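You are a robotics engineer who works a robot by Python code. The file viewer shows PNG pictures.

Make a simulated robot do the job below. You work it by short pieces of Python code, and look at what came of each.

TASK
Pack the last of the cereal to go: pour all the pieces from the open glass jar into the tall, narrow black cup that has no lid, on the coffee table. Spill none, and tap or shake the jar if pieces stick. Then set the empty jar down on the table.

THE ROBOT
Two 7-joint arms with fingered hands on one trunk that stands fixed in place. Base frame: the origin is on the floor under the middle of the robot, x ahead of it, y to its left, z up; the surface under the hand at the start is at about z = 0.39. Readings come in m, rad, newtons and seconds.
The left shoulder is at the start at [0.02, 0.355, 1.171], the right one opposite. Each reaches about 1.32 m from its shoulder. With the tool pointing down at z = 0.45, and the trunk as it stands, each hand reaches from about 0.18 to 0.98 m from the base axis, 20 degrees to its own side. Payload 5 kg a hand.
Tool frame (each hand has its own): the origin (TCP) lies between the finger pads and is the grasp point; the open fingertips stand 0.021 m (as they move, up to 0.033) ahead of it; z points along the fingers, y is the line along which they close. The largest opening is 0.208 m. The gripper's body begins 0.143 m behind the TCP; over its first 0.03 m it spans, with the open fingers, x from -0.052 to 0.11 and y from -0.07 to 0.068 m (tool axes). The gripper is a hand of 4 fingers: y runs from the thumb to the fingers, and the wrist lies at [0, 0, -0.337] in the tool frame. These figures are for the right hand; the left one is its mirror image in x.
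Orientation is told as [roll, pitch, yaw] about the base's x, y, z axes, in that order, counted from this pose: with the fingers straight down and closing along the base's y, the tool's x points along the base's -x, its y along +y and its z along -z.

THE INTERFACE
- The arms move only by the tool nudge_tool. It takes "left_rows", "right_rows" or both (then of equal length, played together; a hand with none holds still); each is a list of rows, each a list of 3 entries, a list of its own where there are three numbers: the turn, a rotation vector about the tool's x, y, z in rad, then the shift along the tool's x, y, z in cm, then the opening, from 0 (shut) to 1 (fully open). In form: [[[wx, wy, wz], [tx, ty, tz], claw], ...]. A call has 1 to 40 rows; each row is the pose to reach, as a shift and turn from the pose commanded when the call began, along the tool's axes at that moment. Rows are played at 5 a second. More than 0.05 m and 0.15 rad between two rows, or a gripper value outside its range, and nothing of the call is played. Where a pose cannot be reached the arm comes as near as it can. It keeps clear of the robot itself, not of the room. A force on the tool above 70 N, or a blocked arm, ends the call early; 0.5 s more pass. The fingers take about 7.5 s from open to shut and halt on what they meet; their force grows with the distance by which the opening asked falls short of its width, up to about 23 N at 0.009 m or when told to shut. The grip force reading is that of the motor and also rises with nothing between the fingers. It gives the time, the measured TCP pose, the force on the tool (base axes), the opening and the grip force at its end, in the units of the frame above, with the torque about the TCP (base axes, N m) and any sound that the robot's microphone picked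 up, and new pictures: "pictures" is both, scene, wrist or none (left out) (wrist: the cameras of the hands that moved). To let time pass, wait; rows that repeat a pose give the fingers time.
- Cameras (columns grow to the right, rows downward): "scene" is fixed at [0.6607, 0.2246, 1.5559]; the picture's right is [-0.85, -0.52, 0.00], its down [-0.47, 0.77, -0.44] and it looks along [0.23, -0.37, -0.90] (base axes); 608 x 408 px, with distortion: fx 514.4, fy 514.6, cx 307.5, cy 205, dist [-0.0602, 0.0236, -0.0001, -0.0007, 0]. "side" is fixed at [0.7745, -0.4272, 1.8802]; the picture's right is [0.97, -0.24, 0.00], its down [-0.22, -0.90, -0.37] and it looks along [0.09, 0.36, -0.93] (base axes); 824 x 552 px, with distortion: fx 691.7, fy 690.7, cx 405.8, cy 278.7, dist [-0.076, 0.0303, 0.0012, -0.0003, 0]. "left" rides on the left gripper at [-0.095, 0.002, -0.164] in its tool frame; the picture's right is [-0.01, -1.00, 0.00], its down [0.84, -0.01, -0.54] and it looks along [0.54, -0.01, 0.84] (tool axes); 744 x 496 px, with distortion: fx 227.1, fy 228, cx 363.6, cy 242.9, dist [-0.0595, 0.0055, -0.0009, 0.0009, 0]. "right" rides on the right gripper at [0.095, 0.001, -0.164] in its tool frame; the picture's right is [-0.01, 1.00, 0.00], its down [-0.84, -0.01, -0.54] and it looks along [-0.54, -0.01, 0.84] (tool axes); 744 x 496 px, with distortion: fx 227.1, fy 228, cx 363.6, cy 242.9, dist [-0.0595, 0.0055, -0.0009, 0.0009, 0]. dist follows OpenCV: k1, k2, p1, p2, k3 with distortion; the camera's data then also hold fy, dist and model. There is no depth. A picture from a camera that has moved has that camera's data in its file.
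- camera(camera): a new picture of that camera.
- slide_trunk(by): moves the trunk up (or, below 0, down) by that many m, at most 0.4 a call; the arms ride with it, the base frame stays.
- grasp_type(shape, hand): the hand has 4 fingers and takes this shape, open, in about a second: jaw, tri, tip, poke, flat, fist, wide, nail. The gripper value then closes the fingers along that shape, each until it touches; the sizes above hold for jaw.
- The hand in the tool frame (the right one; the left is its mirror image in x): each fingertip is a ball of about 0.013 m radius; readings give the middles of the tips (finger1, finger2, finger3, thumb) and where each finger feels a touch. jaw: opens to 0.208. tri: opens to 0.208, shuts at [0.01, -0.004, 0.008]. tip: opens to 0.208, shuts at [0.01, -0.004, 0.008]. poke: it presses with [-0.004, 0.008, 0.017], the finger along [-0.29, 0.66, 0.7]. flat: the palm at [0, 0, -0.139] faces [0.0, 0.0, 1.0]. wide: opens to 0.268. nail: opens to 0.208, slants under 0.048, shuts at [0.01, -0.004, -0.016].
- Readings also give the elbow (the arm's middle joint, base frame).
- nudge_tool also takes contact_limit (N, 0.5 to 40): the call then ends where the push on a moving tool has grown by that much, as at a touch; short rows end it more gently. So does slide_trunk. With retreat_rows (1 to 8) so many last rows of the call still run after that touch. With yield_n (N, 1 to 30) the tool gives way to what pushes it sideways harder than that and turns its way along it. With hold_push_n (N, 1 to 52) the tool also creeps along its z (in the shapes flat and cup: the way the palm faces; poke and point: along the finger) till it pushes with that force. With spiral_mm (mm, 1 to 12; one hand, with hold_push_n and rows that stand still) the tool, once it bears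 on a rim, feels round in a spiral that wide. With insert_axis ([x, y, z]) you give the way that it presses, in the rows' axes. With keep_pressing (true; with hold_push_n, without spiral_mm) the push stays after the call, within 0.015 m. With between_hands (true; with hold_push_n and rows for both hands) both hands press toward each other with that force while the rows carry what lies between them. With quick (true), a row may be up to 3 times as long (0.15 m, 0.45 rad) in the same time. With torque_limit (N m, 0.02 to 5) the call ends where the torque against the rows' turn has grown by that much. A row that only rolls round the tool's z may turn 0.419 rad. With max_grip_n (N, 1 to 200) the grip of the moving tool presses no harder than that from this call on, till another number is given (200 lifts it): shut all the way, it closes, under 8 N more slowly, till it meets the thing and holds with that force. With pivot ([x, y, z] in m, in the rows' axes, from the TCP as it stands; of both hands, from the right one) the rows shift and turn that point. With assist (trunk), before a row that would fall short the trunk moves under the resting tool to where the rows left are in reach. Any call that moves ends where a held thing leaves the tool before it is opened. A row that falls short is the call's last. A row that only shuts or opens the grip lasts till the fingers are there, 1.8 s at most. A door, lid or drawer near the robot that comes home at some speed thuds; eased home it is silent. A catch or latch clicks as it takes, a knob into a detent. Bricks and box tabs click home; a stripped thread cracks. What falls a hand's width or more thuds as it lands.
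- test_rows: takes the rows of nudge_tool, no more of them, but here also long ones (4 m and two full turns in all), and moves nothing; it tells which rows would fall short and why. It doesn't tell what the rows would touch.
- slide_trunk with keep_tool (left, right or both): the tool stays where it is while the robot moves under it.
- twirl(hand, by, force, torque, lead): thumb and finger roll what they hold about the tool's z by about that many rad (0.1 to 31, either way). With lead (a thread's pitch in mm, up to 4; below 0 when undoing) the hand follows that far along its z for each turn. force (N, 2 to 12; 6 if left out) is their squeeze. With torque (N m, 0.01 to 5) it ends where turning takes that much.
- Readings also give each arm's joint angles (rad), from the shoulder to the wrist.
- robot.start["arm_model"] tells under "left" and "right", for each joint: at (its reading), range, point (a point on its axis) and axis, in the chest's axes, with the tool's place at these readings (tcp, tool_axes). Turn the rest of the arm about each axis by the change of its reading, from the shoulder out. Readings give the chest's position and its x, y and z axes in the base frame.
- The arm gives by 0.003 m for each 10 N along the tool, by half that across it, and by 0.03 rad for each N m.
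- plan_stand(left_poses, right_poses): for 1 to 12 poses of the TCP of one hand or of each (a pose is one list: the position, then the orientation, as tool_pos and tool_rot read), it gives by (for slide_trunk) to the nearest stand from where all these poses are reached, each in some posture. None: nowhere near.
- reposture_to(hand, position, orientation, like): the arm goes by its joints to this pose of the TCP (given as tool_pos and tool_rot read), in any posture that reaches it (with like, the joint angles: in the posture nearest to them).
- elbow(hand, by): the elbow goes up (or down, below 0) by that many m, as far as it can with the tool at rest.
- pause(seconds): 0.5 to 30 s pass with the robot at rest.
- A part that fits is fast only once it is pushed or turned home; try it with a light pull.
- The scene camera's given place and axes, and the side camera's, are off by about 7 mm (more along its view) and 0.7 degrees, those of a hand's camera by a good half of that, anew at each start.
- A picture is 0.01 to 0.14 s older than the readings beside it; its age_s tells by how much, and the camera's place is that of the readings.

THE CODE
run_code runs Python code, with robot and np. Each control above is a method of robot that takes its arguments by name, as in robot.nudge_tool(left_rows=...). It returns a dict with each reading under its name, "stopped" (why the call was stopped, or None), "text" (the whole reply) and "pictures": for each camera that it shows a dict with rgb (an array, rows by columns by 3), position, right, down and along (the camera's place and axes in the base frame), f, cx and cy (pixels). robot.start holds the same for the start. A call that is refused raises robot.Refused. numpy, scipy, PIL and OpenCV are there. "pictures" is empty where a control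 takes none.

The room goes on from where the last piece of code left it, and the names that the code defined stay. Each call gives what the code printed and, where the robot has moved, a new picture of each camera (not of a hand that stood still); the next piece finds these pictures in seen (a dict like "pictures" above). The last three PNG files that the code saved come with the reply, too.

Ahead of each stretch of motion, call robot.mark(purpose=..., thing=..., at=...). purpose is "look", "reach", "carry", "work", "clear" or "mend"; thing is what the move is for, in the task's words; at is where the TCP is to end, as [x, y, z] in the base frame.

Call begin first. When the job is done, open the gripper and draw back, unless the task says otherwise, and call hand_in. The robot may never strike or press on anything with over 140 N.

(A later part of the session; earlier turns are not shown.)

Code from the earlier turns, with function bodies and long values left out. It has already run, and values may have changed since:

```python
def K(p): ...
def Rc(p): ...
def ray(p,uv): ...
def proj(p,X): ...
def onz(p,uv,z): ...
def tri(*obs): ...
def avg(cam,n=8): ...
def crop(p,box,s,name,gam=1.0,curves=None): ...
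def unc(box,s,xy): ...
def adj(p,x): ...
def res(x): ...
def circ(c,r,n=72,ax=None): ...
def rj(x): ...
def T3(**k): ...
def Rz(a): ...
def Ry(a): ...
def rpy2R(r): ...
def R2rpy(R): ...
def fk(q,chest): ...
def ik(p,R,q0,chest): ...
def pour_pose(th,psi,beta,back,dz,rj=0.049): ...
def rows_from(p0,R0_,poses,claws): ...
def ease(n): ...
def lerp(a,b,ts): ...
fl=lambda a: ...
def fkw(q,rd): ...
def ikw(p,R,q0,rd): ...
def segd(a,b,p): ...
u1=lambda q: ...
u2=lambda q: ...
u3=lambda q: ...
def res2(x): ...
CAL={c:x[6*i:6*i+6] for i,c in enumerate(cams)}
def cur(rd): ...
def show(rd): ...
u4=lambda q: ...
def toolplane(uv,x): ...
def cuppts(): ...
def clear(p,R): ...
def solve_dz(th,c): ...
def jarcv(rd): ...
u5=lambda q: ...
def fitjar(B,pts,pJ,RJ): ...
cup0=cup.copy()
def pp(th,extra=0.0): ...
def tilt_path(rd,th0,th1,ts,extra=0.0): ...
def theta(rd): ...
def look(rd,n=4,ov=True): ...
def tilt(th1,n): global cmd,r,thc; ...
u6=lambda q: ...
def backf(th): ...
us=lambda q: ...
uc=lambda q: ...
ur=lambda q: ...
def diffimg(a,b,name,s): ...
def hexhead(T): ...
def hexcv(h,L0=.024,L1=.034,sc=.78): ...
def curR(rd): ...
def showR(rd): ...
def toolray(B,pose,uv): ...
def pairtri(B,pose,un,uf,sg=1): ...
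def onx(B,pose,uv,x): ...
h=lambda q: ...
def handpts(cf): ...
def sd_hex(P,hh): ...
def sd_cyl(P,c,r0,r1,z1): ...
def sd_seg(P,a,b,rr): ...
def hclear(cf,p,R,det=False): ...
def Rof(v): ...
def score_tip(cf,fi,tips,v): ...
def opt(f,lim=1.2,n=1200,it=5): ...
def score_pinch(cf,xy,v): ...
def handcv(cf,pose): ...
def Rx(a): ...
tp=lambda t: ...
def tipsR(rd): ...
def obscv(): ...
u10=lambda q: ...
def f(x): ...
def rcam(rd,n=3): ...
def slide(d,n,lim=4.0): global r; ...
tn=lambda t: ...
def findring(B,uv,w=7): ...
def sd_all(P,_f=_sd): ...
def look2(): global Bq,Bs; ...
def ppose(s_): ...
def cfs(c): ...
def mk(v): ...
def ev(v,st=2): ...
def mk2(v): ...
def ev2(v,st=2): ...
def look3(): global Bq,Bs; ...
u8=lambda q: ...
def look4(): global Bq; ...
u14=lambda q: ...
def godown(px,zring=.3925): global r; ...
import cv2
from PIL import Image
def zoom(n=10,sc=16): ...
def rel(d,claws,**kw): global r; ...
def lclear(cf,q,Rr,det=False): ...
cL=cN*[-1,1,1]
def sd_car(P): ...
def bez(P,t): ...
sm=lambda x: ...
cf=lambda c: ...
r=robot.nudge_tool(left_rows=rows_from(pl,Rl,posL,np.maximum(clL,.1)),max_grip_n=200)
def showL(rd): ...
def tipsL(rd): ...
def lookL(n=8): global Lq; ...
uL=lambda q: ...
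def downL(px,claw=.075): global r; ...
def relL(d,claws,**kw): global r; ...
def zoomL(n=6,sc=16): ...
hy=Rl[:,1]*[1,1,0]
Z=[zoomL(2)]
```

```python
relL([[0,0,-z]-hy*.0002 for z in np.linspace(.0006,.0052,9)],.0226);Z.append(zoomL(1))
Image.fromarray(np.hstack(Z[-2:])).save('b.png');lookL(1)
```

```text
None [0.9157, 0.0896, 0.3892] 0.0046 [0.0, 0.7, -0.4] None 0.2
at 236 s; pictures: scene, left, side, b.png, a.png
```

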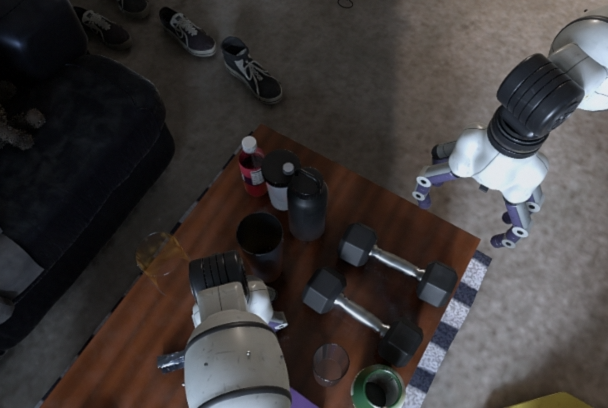

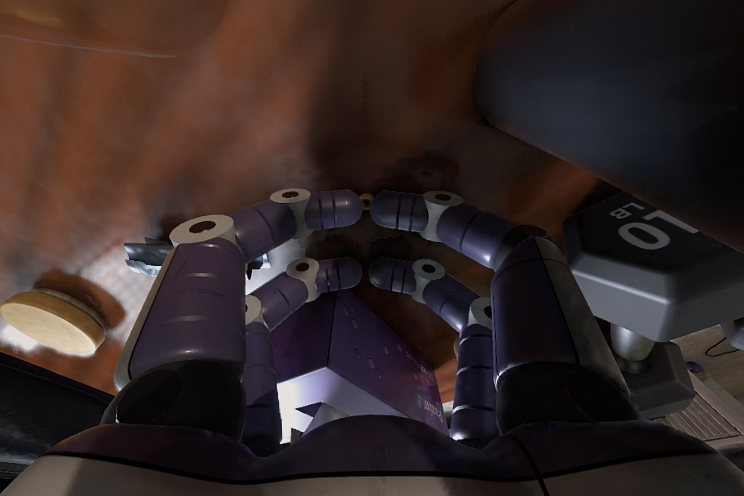

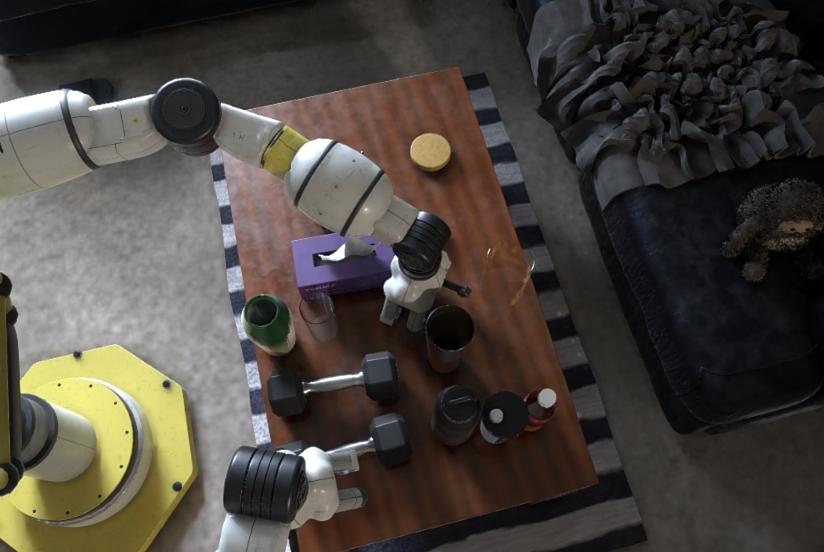

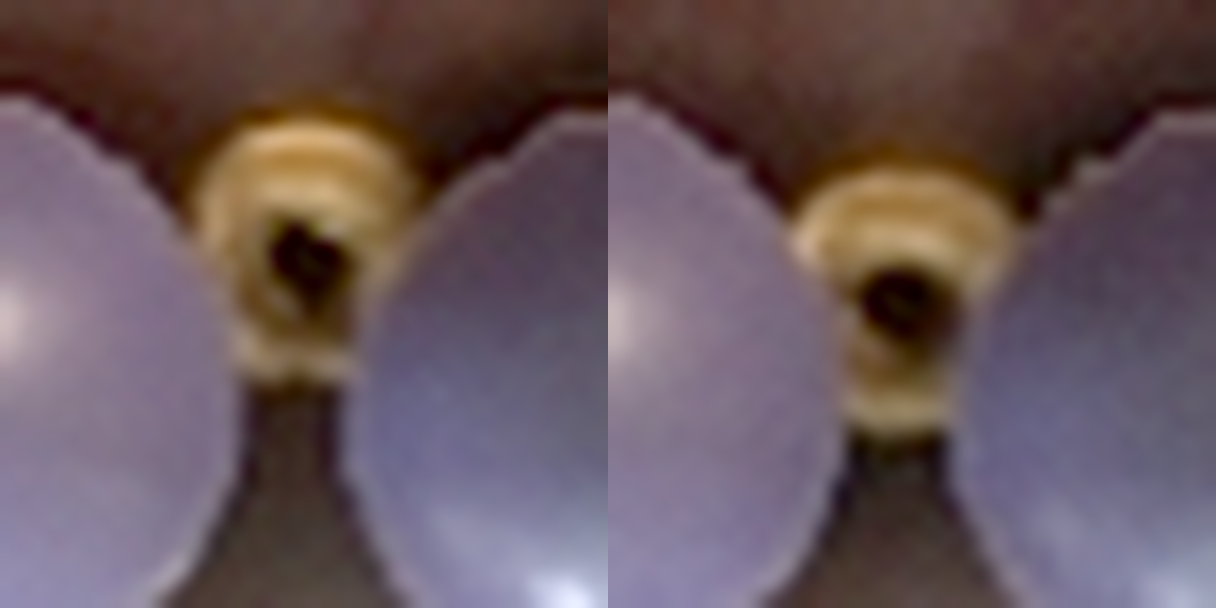

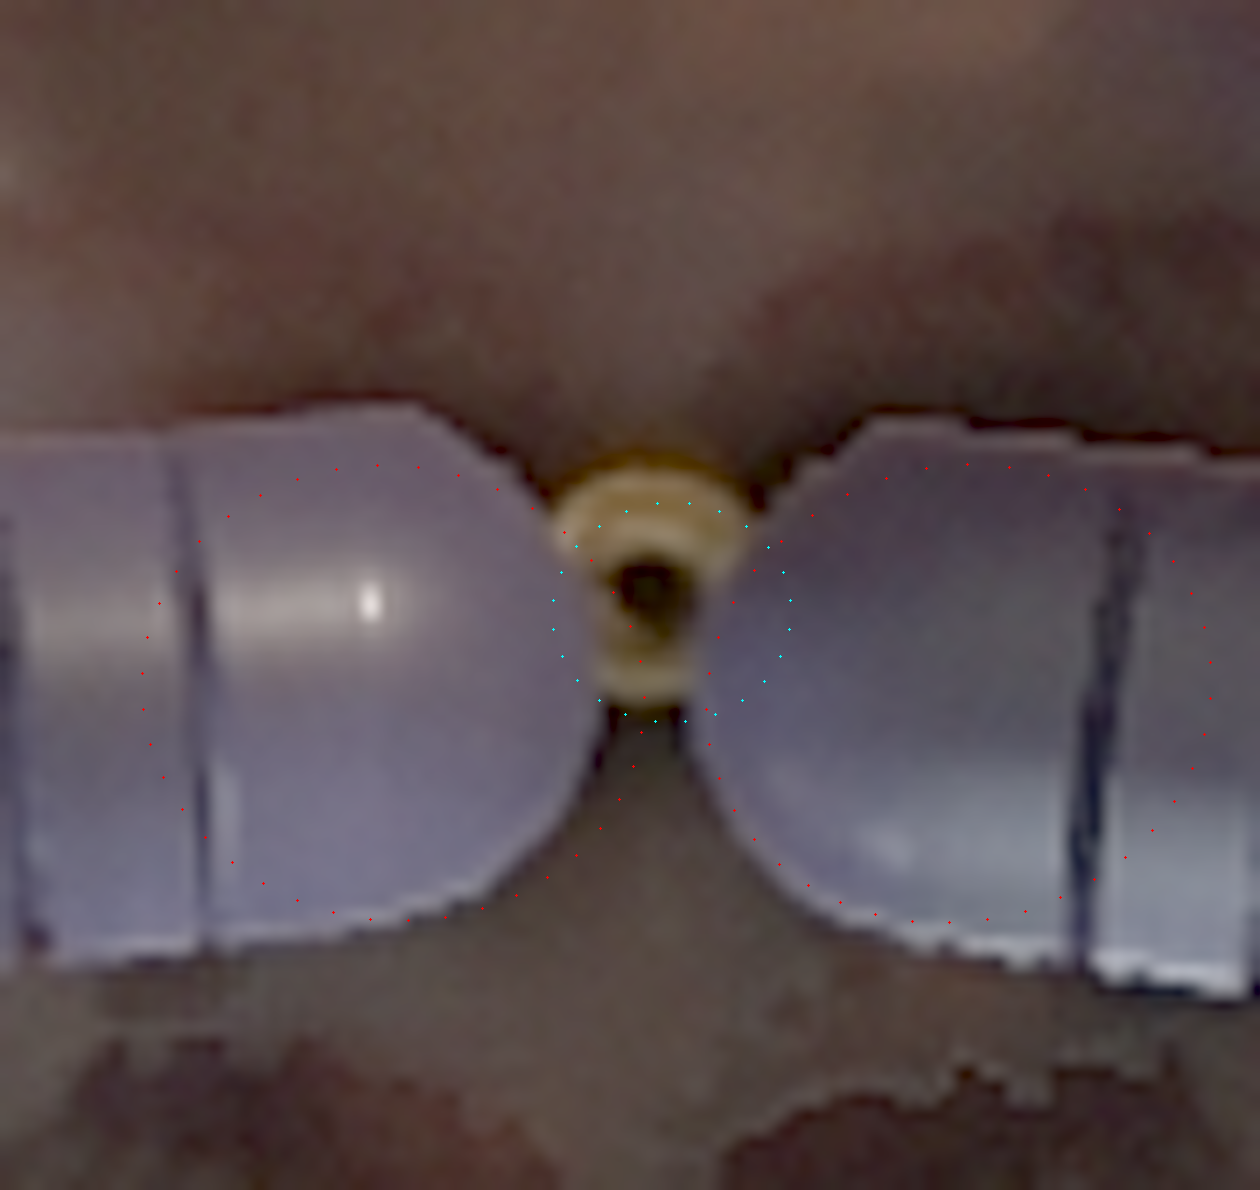

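```python
relL([[0,0,z] for z in (.0005,.0015,.003,.0048,.0063,.007)],.0226);Z.append(zoomL(1))
Image.fromarray(np.hstack(Z[-2:])).save('b.png');lookL(1)
```

```text
None [0.9166, 0.0902, 0.3958] 0.0046 [0.1, -1.0, -0.2] None 0.0
at 238 s; pictures: scene, left, side, b.png, a.png
```

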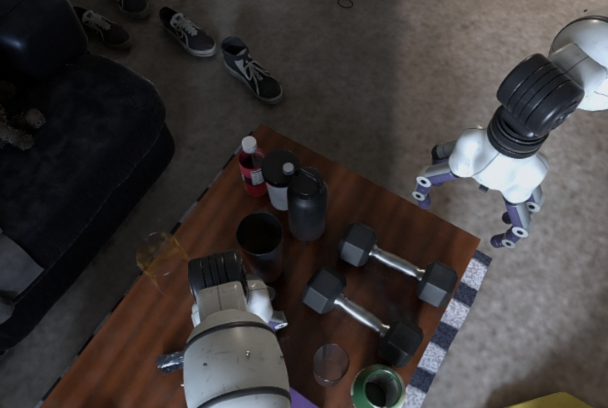

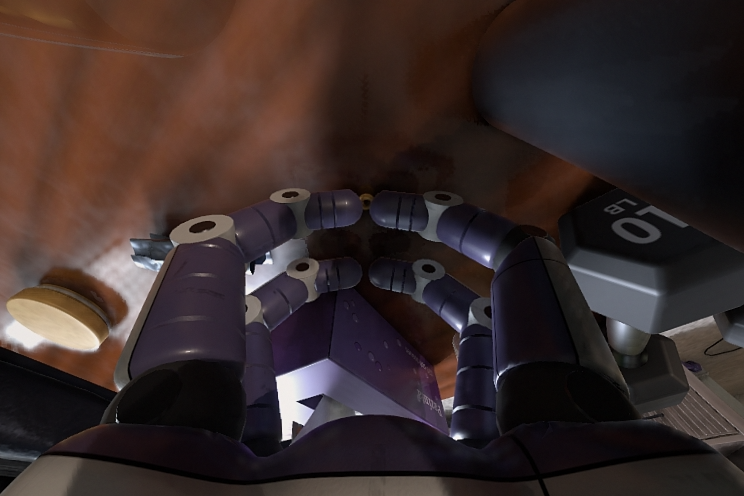

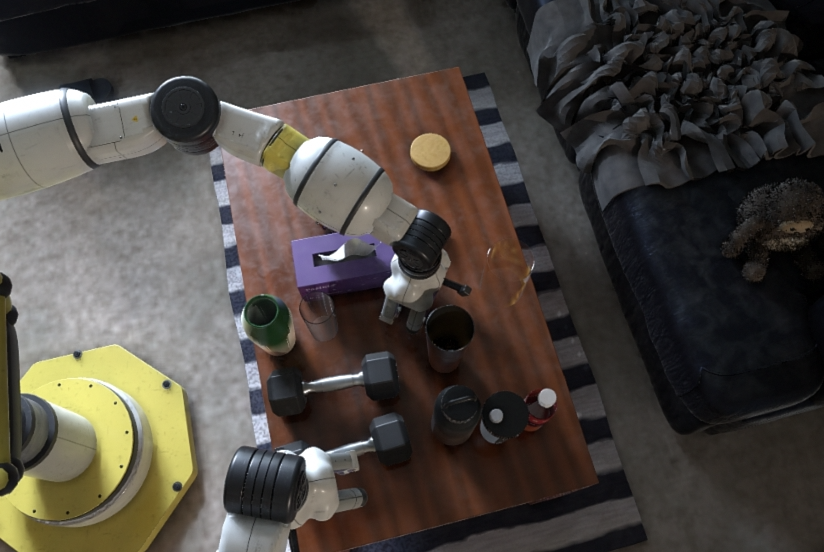

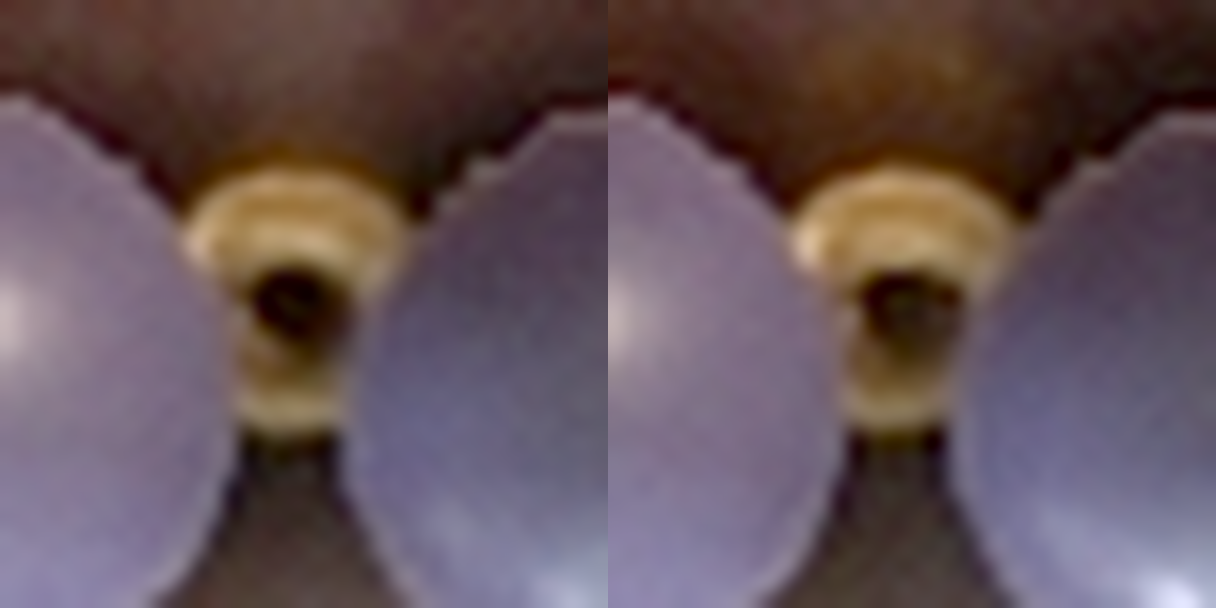

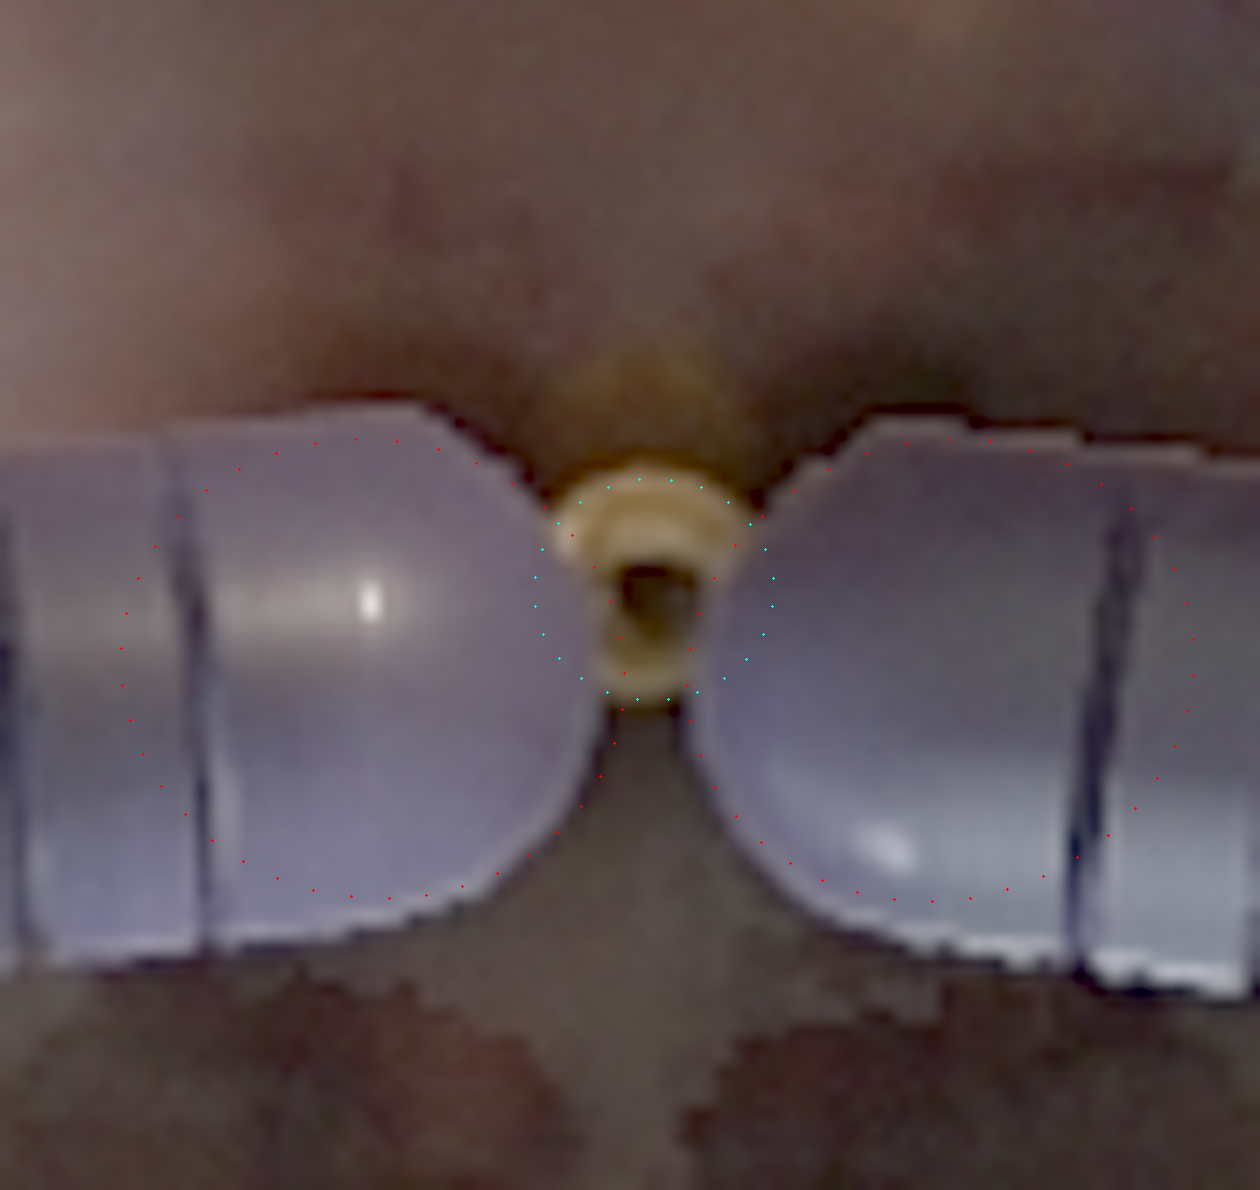

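```python
pl,Rl=cur(r)
qc=np.array([.9485,-.055,.640])-Rl@cL
n=30;ts=np.arange(1,n+1)/n
posC=[(np.r_[pl[:2]+(qc[:2]-pl[:2])*sm((t-.52)/.48),pl[2]+(qc[2]+.014-pl[2])*sm(t/.66)-.014*sm((t-.75)/.25)],Rl) for t in ts]
cs=[round(float(lclear('nail',*x)),3) for x in posC];print(cs)
rows=rows_from(pl,Rl,posC,.0226);tt=robot.test_rows(left_rows=rows)['text'];print(tt)
if min(cs)>.004 and 'every row' in tt:
    robot.mark(purpose="mend",thing="spilled cereal piece",at=fl(qc))
    r=robot.nudge_tool(left_rows=rows);showL(r);print(tipsL(r));lookL(1)
else: print([lclear('nail',*x,True) for x in posC[::2]])
```

```text
[0.002, 0.002, 0.002, 0.002, 0.002, 0.002, 0.002, 0.008, 0.021, 0.02, 0.02, 0.023, 0.026, 0.03, 0.033, 0.038, 0.042, 0.044, 0.043, 0.038, 0.032, 0.027, 0.025, 0.024, 0.022, 0.019, 0.016, 0.014, 0.012, 0.011]
every row is in reach
left fingertips at the last pose, as now bent (base frame): [[0.958, -0.045, 0.64], [0.913, -0.009, 0.642], [0.894, -0.034, 0.642], [0.941, -0.069, 0.641]]
[{'cup': 0.0226, 'box': 0.0018, 'tissue': 0.0229, 'car': 0.015}, {'cup': 0.0218, 'box': 0.0018, 'tissue': 0.0239, 'car': 0.0234}, {'cup': 0.0214, 'box': 0.0018, 'tissue': 0.0282}, {'cup': 0.0229, 'box': 0.0018, 'tissue': 0.0293}, {'cup': 0.0211, 'box': 0.0231, 'tissue': 0.0293}, {'cup': 0.02, 'tissue': 0.0294}, {'cup': 0.0259}, {'cup': 0.0333}, {}, {}, {'cup': 0.0321}, {'cup': 0.0254}, {'cup': 0.0219}, {'cup': 0.0164}, {'cup': 0.0121}]
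at 238 s; pictures: scene, side
```

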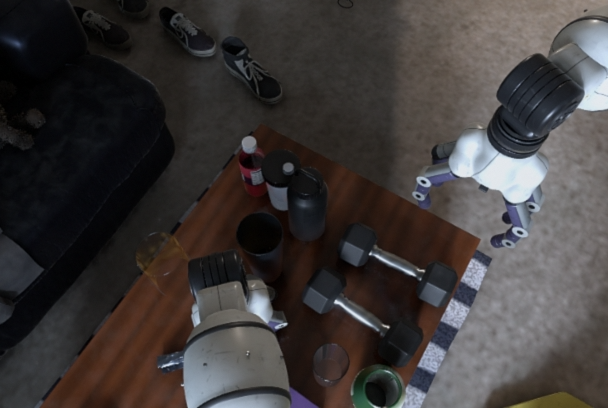

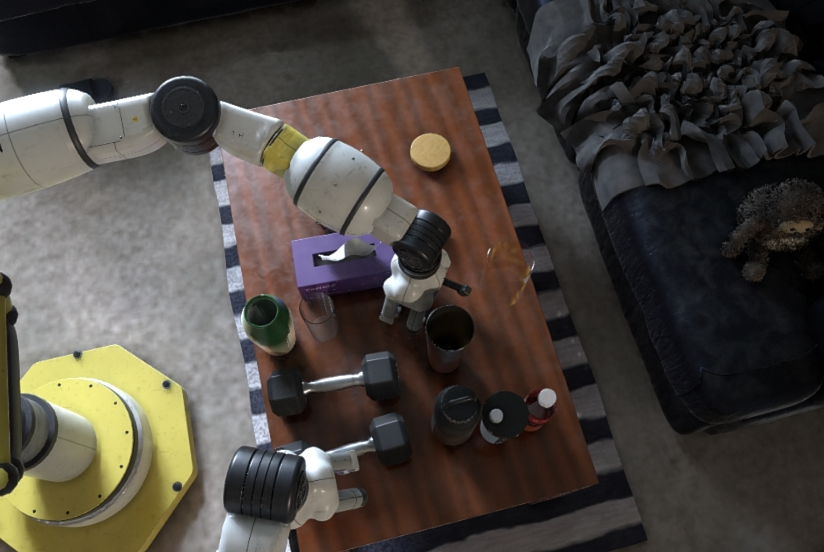

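```python
v=np.array([.008,-.003,0])
posC2=[(q+v*sm(t/.13)*(1-sm((t-.52)/.48)),Rr) for (q,Rr),t in zip(posC,ts)]
cs=[round(float(lclear('nail',*x)),3) for x in posC2];print(cs)
if min(cs[3:])>.006:
    robot.mark(purpose="mend",thing="spilled cereal piece",at=fl(qc))
    r=robot.nudge_tool(left_rows=rows_from(pl,Rl,posC2,.0226));showL(r);print(tipsL(r));lookL(1)
    t=tipsL(r);m=(t[0]+t[3])/2
    crop(Lq,(220,60,520,320),4,'b.png',0.45,[(circ(np.array(cup0[:3]),cup0[3],60),(0,255,255)),(circ(np.r_[m[:2],.615],.007,16),(255,0,0))])
```

```text
[0.003, 0.006, 0.009, 0.01, 0.01, 0.01, 0.01, 0.014, 0.014, 0.013, 0.012, 0.015, 0.019, 0.023, 0.027, 0.033, 0.038, 0.041, 0.04, 0.036, 0.03, 0.026, 0.025, 0.024, 0.022, 0.019, 0.016, 0.014, 0.012, 0.011]
time: 244.0
left_tool_pos: [0.9248, -0.0388, 0.6251]
left_tool_rot: [-0.002, 0.033, -0.664]
left_ft_force: [0.8, -0.6, 0.4]
left_moment: [0.03, 0.0, -0.03]
left_width: 0.0046
left_grasp_force: 0.1
left_shape: nail
left_fingertips: [[-0.029, 0.0144, -0.0151], [0.0287, 0.0153, -0.0148], [0.0293, -0.0162, -0.0153], [-0.0297, -0.0148, -0.016]]
left_joint angles: [1.892, -0.222, -1.803, 0.436, 1.892, -1.649, 1.552]
left_elbow: [0.5364, 0.2083, 0.9277]
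left joints allow a turn about the tool's z of: [4.538, -1.396]
[[ 0.9569 -0.0456  0.6392]
 [ 0.912  -0.0094  0.6408]
 [ 0.8922 -0.0338  0.6414]
 [ 0.9395 -0.069   0.6401]]
at 244 s; pictures: scene, left, side, a.png, b.png
```

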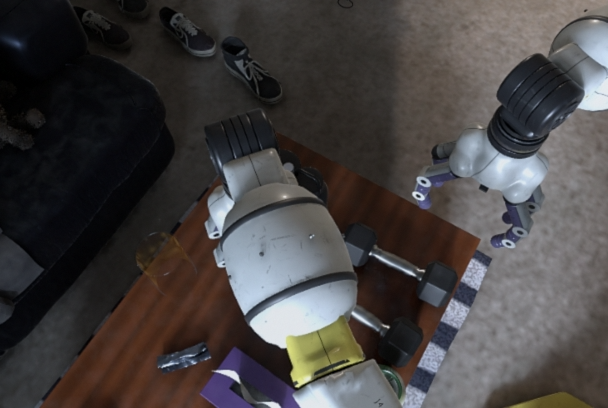

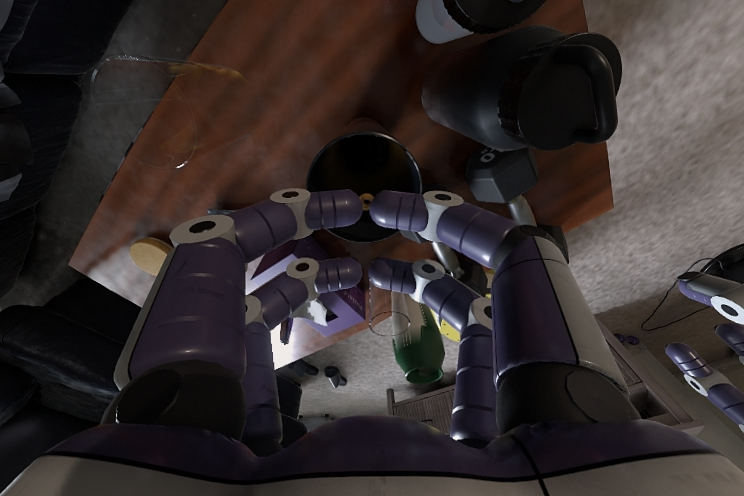

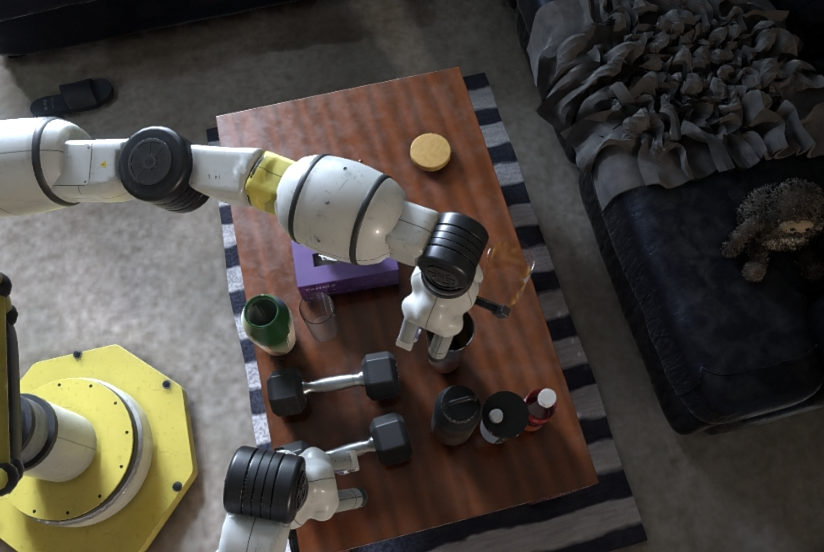

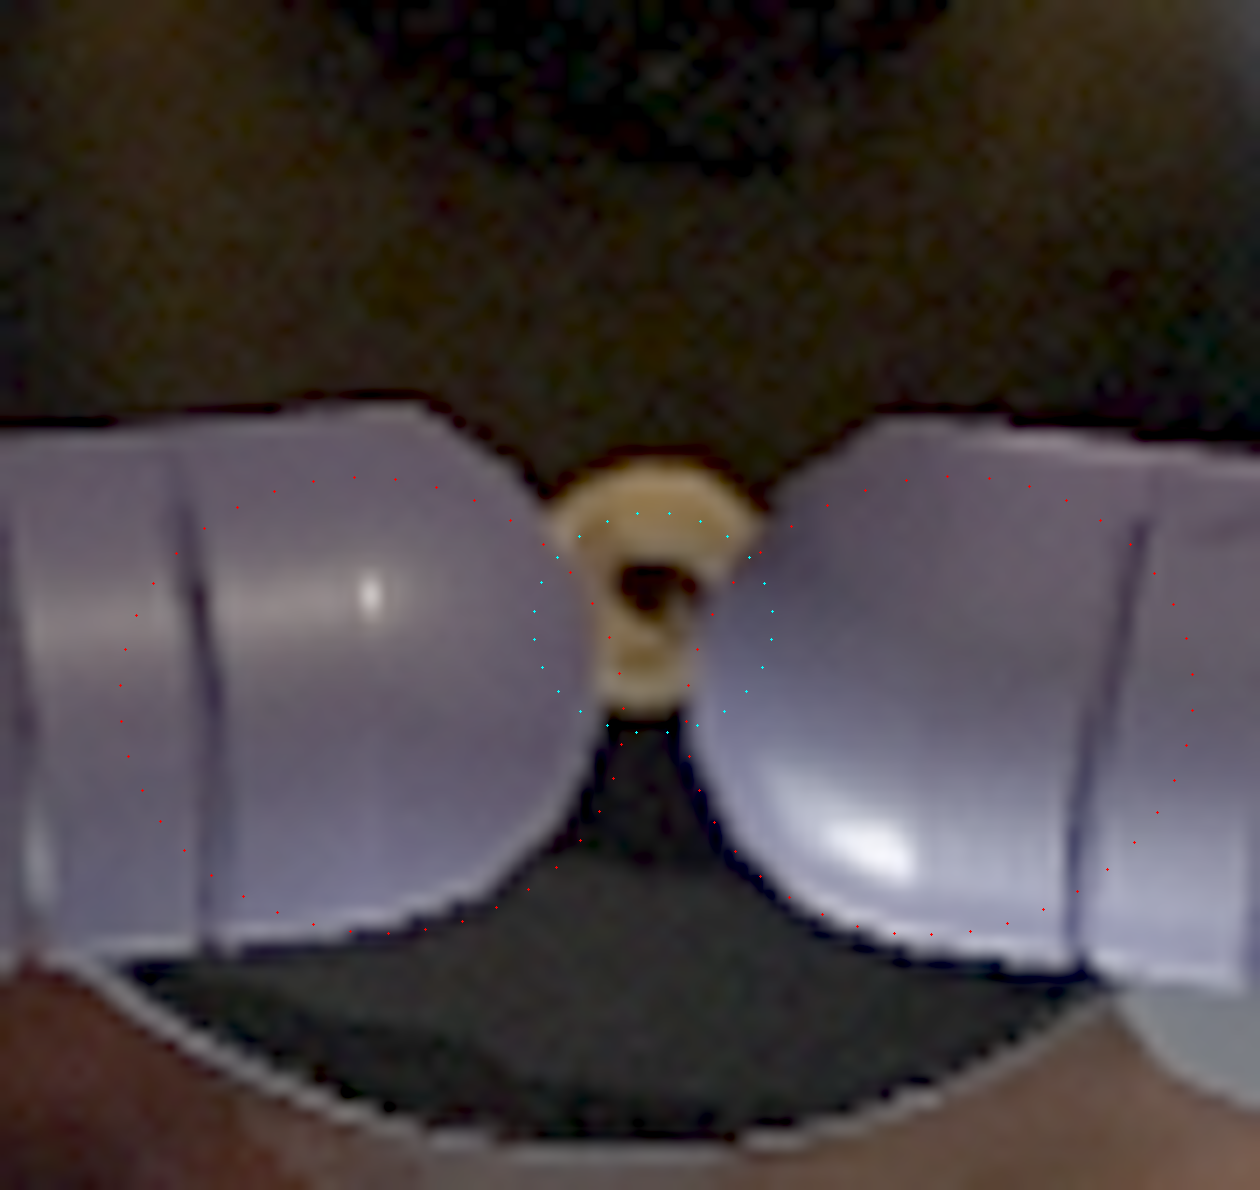

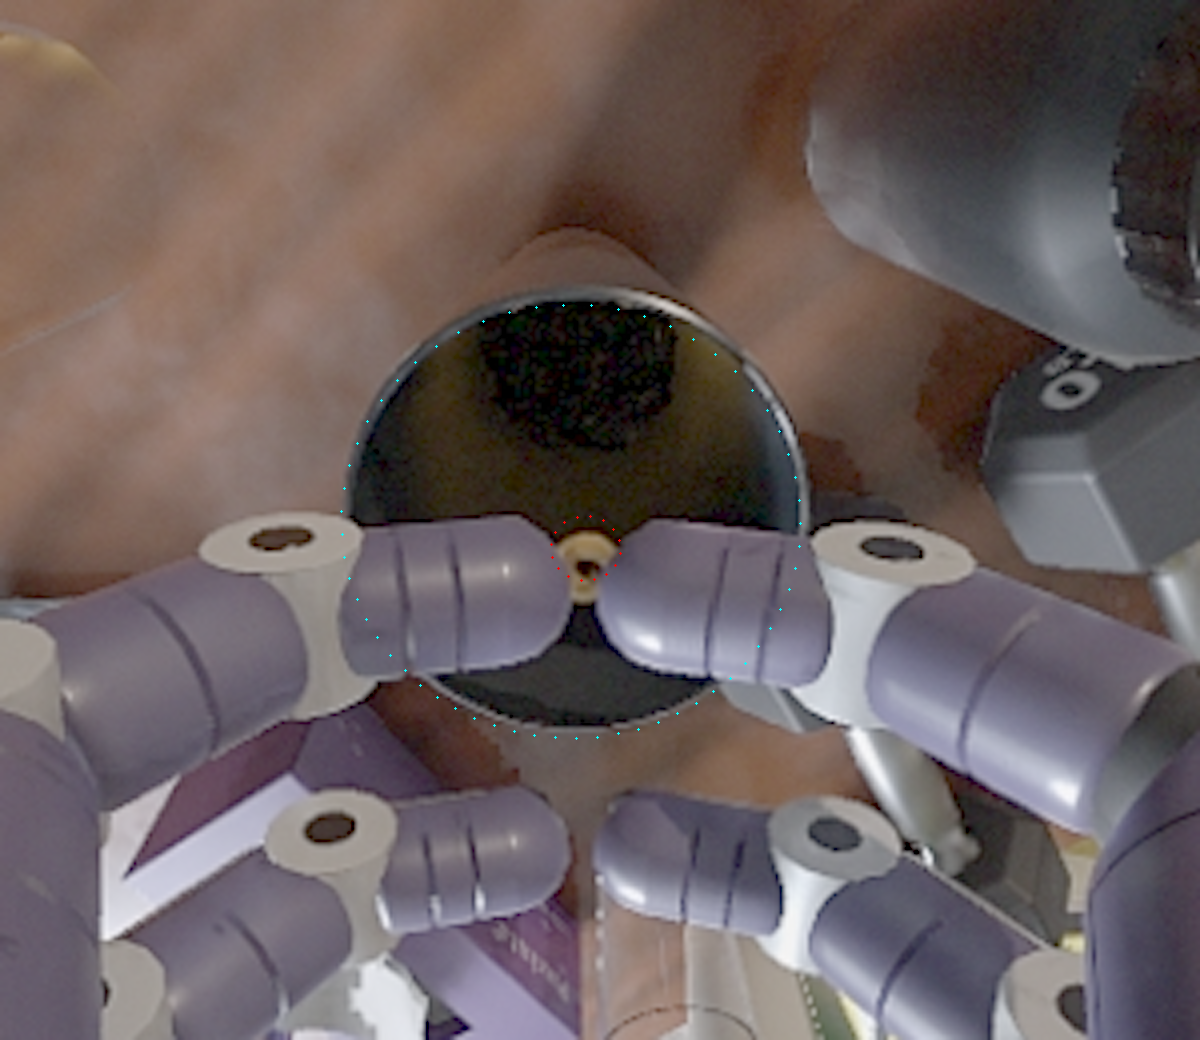

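```python
pre=np.asarray(avg('left',12)['rgb']).astype(float)
robot.mark(purpose="mend",thing="spilled cereal piece",at=fl(cur(r)[0]))
relL([[0,0,0]],.13);showL(r)
lookL(12);post=np.asarray(Lq['rgb']).astype(float)
f=lambda a:cv2.resize(np.clip((a[125:225,315:415]/45)**.6*255,0,255).astype(np.uint8),None,fx=8,fy=8,interpolation=cv2.INTER_CUBIC)
Image.fromarray(np.hstack([f(pre),f(post)])).save('b.png')
```

```text
None [0.925, -0.0384, 0.6253] 0.0261 [-0.6, 0.0, 1.0] None 0.1
time: 244.9
left_tool_pos: [0.925, -0.0384, 0.6253]
left_tool_rot: [-0.002, 0.031, -0.664]
left_ft_force: [-0.6, 0.0, 1.0]
left_mean force: [0.01, 0.11, -0.02]
left_moment: [-0.04, 0.0, 0.0]
left_width: 0.0261
left_grasp_force: 0.1
left_shape: nail
left_fingertips: [[-0.0292, 0.0255, -0.0156], [0.0295, 0.0262, -0.0152], [0.0289, -0.026, -0.0151], [-0.0298, -0.026, -0.0161]]
left_joint angles: [1.892, -0.22, -1.803, 0.438, 1.892, -1.648, 1.553]
left_elbow: [0.5388, 0.2096, 0.9295]
left joints allow a turn about the tool's z of: [4.538, -1.396]
at 245 s; pictures: scene, left, side, a.png, b.png
```

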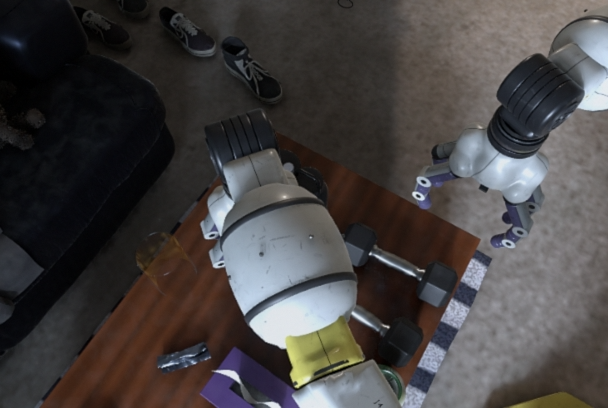

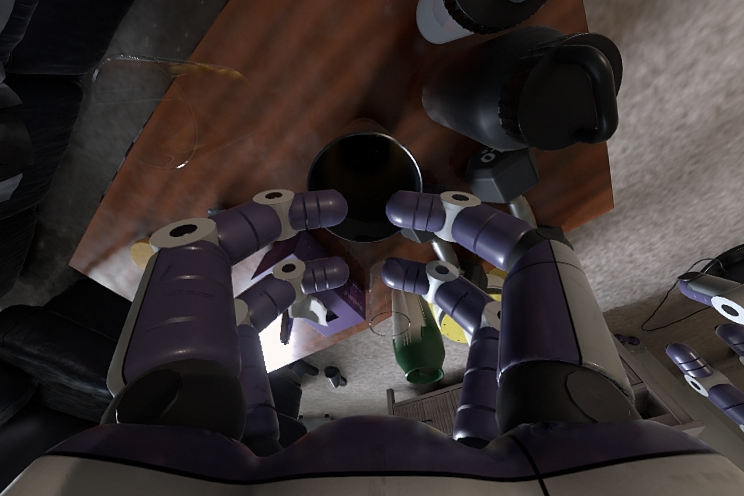

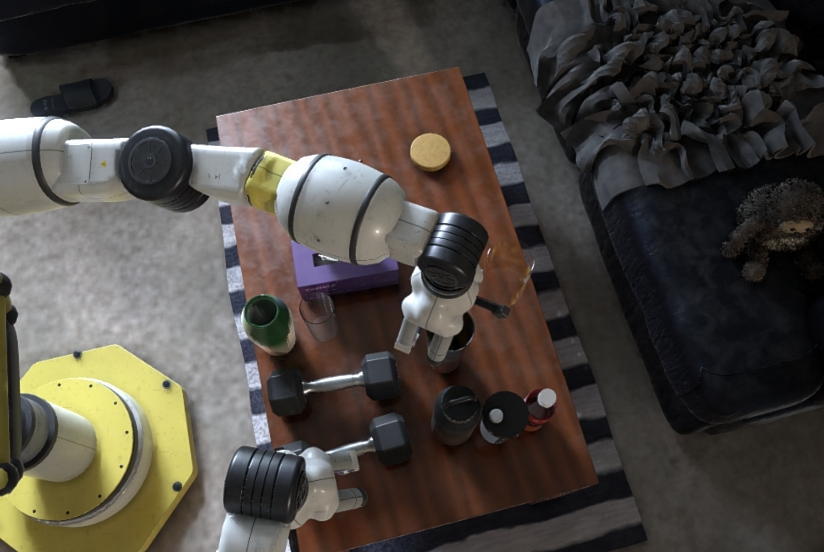

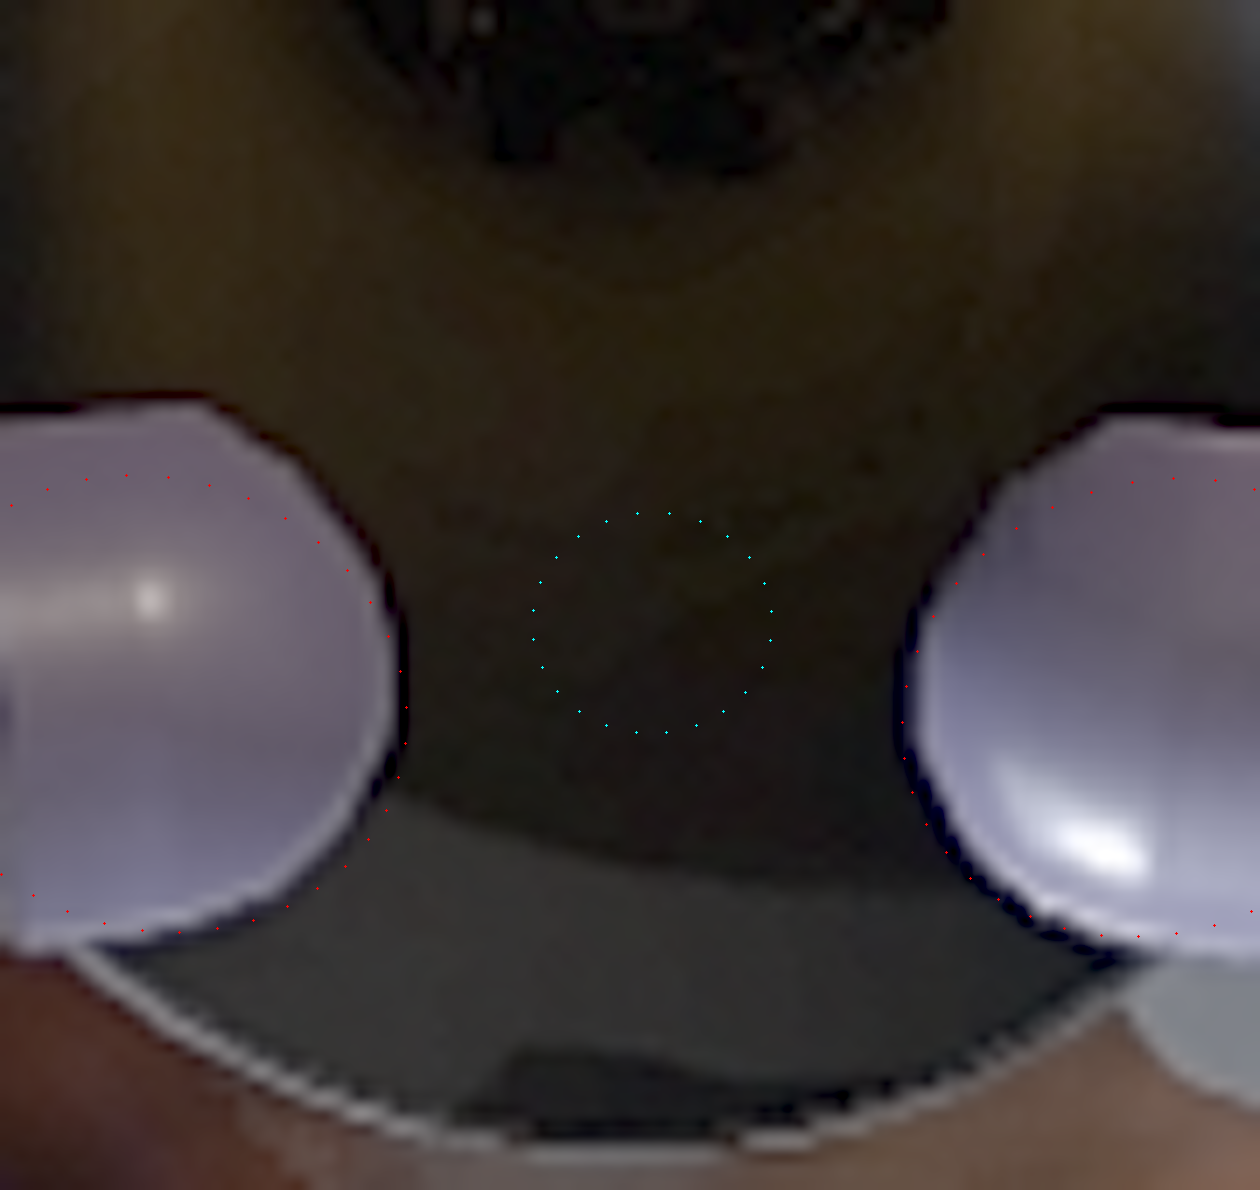

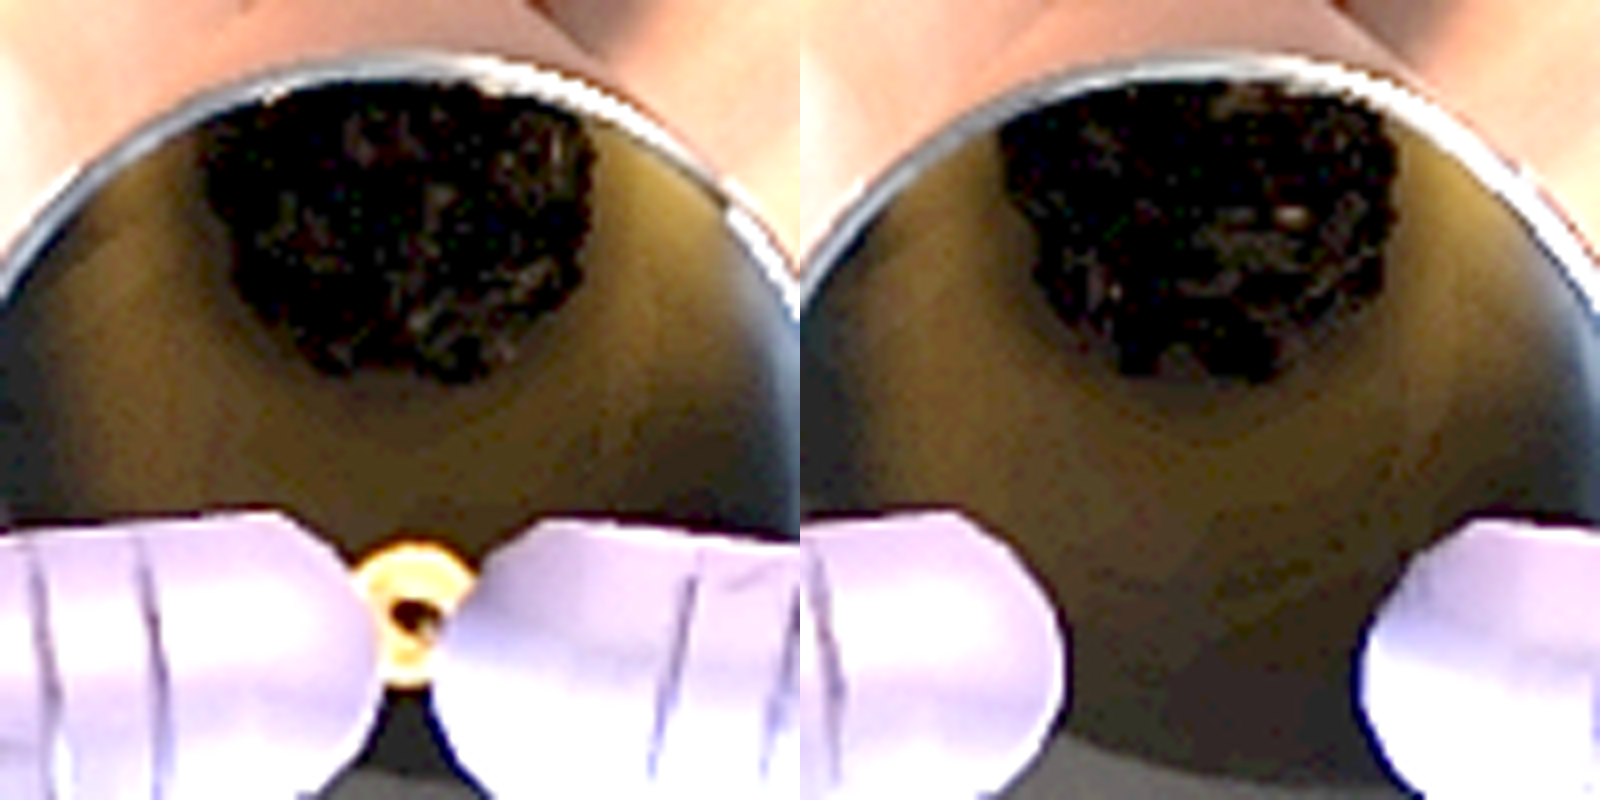

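```python
Lover=dict(Lq)
pl,Rl=cur(r)
endL=np.array([.62,.33,.72])
PL=[pl,pl+[-.015,.01,.09],pl+[-.10,.12,.10],endL]
posE=[(bez(PL,t),Rl) for t in ease(22)]
clE=[.13]*4+list(np.linspace(.157,.62,18))
print([round(float(lclear('nail' if c<.14 else 'j89' if c<.42 else 'j133',*x)),3) for x,c in zip(posE,clE)])
rows=rows_from(pl,Rl,posE,clE);tt=robot.test_rows(left_rows=rows)['text'];print(tt)
if 'every row' in tt:
    robot.mark(purpose="clear",thing="black cup",at=fl(endL))
    r=robot.nudge_tool(left_rows=rows);print(r['stopped'],r['left_tool_pos'],r['left_width'],r['right_width'])
Sd=adj(avg('side',6),CAL['side']);Sc=adj(avg('scene',6),CAL['scene'])
crop(Sd,(190,180,670,552),3,'a.png',0.6,[])
crop(Sc,(60,100,520,408),3,'b.png',0.55,[])
crop(Lover,(0,0,744,420),2,'c.png',0.55,[])
```

```text
[0.013, 0.017, 0.023, 0.031, 0.019, 0.03, 0.04, 0.052, 0.065, 0.082, 0.104, 0.131, 0.129, 0.121, 0.111, 0.115, 0.117, 0.124, 0.135, 0.145, 0.153, 0.156]
every row is in reach
left fingertips at the last pose, as now bent (base frame): [[0.66, 0.332, 0.737], [0.614, 0.367, 0.738], [0.582, 0.326, 0.738], [0.629, 0.29, 0.737]]
None [0.621, 0.3297, 0.722] 0.1272 0.1275
at 250 s; pictures: scene, left, side, a.png, b.png, c.png
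```

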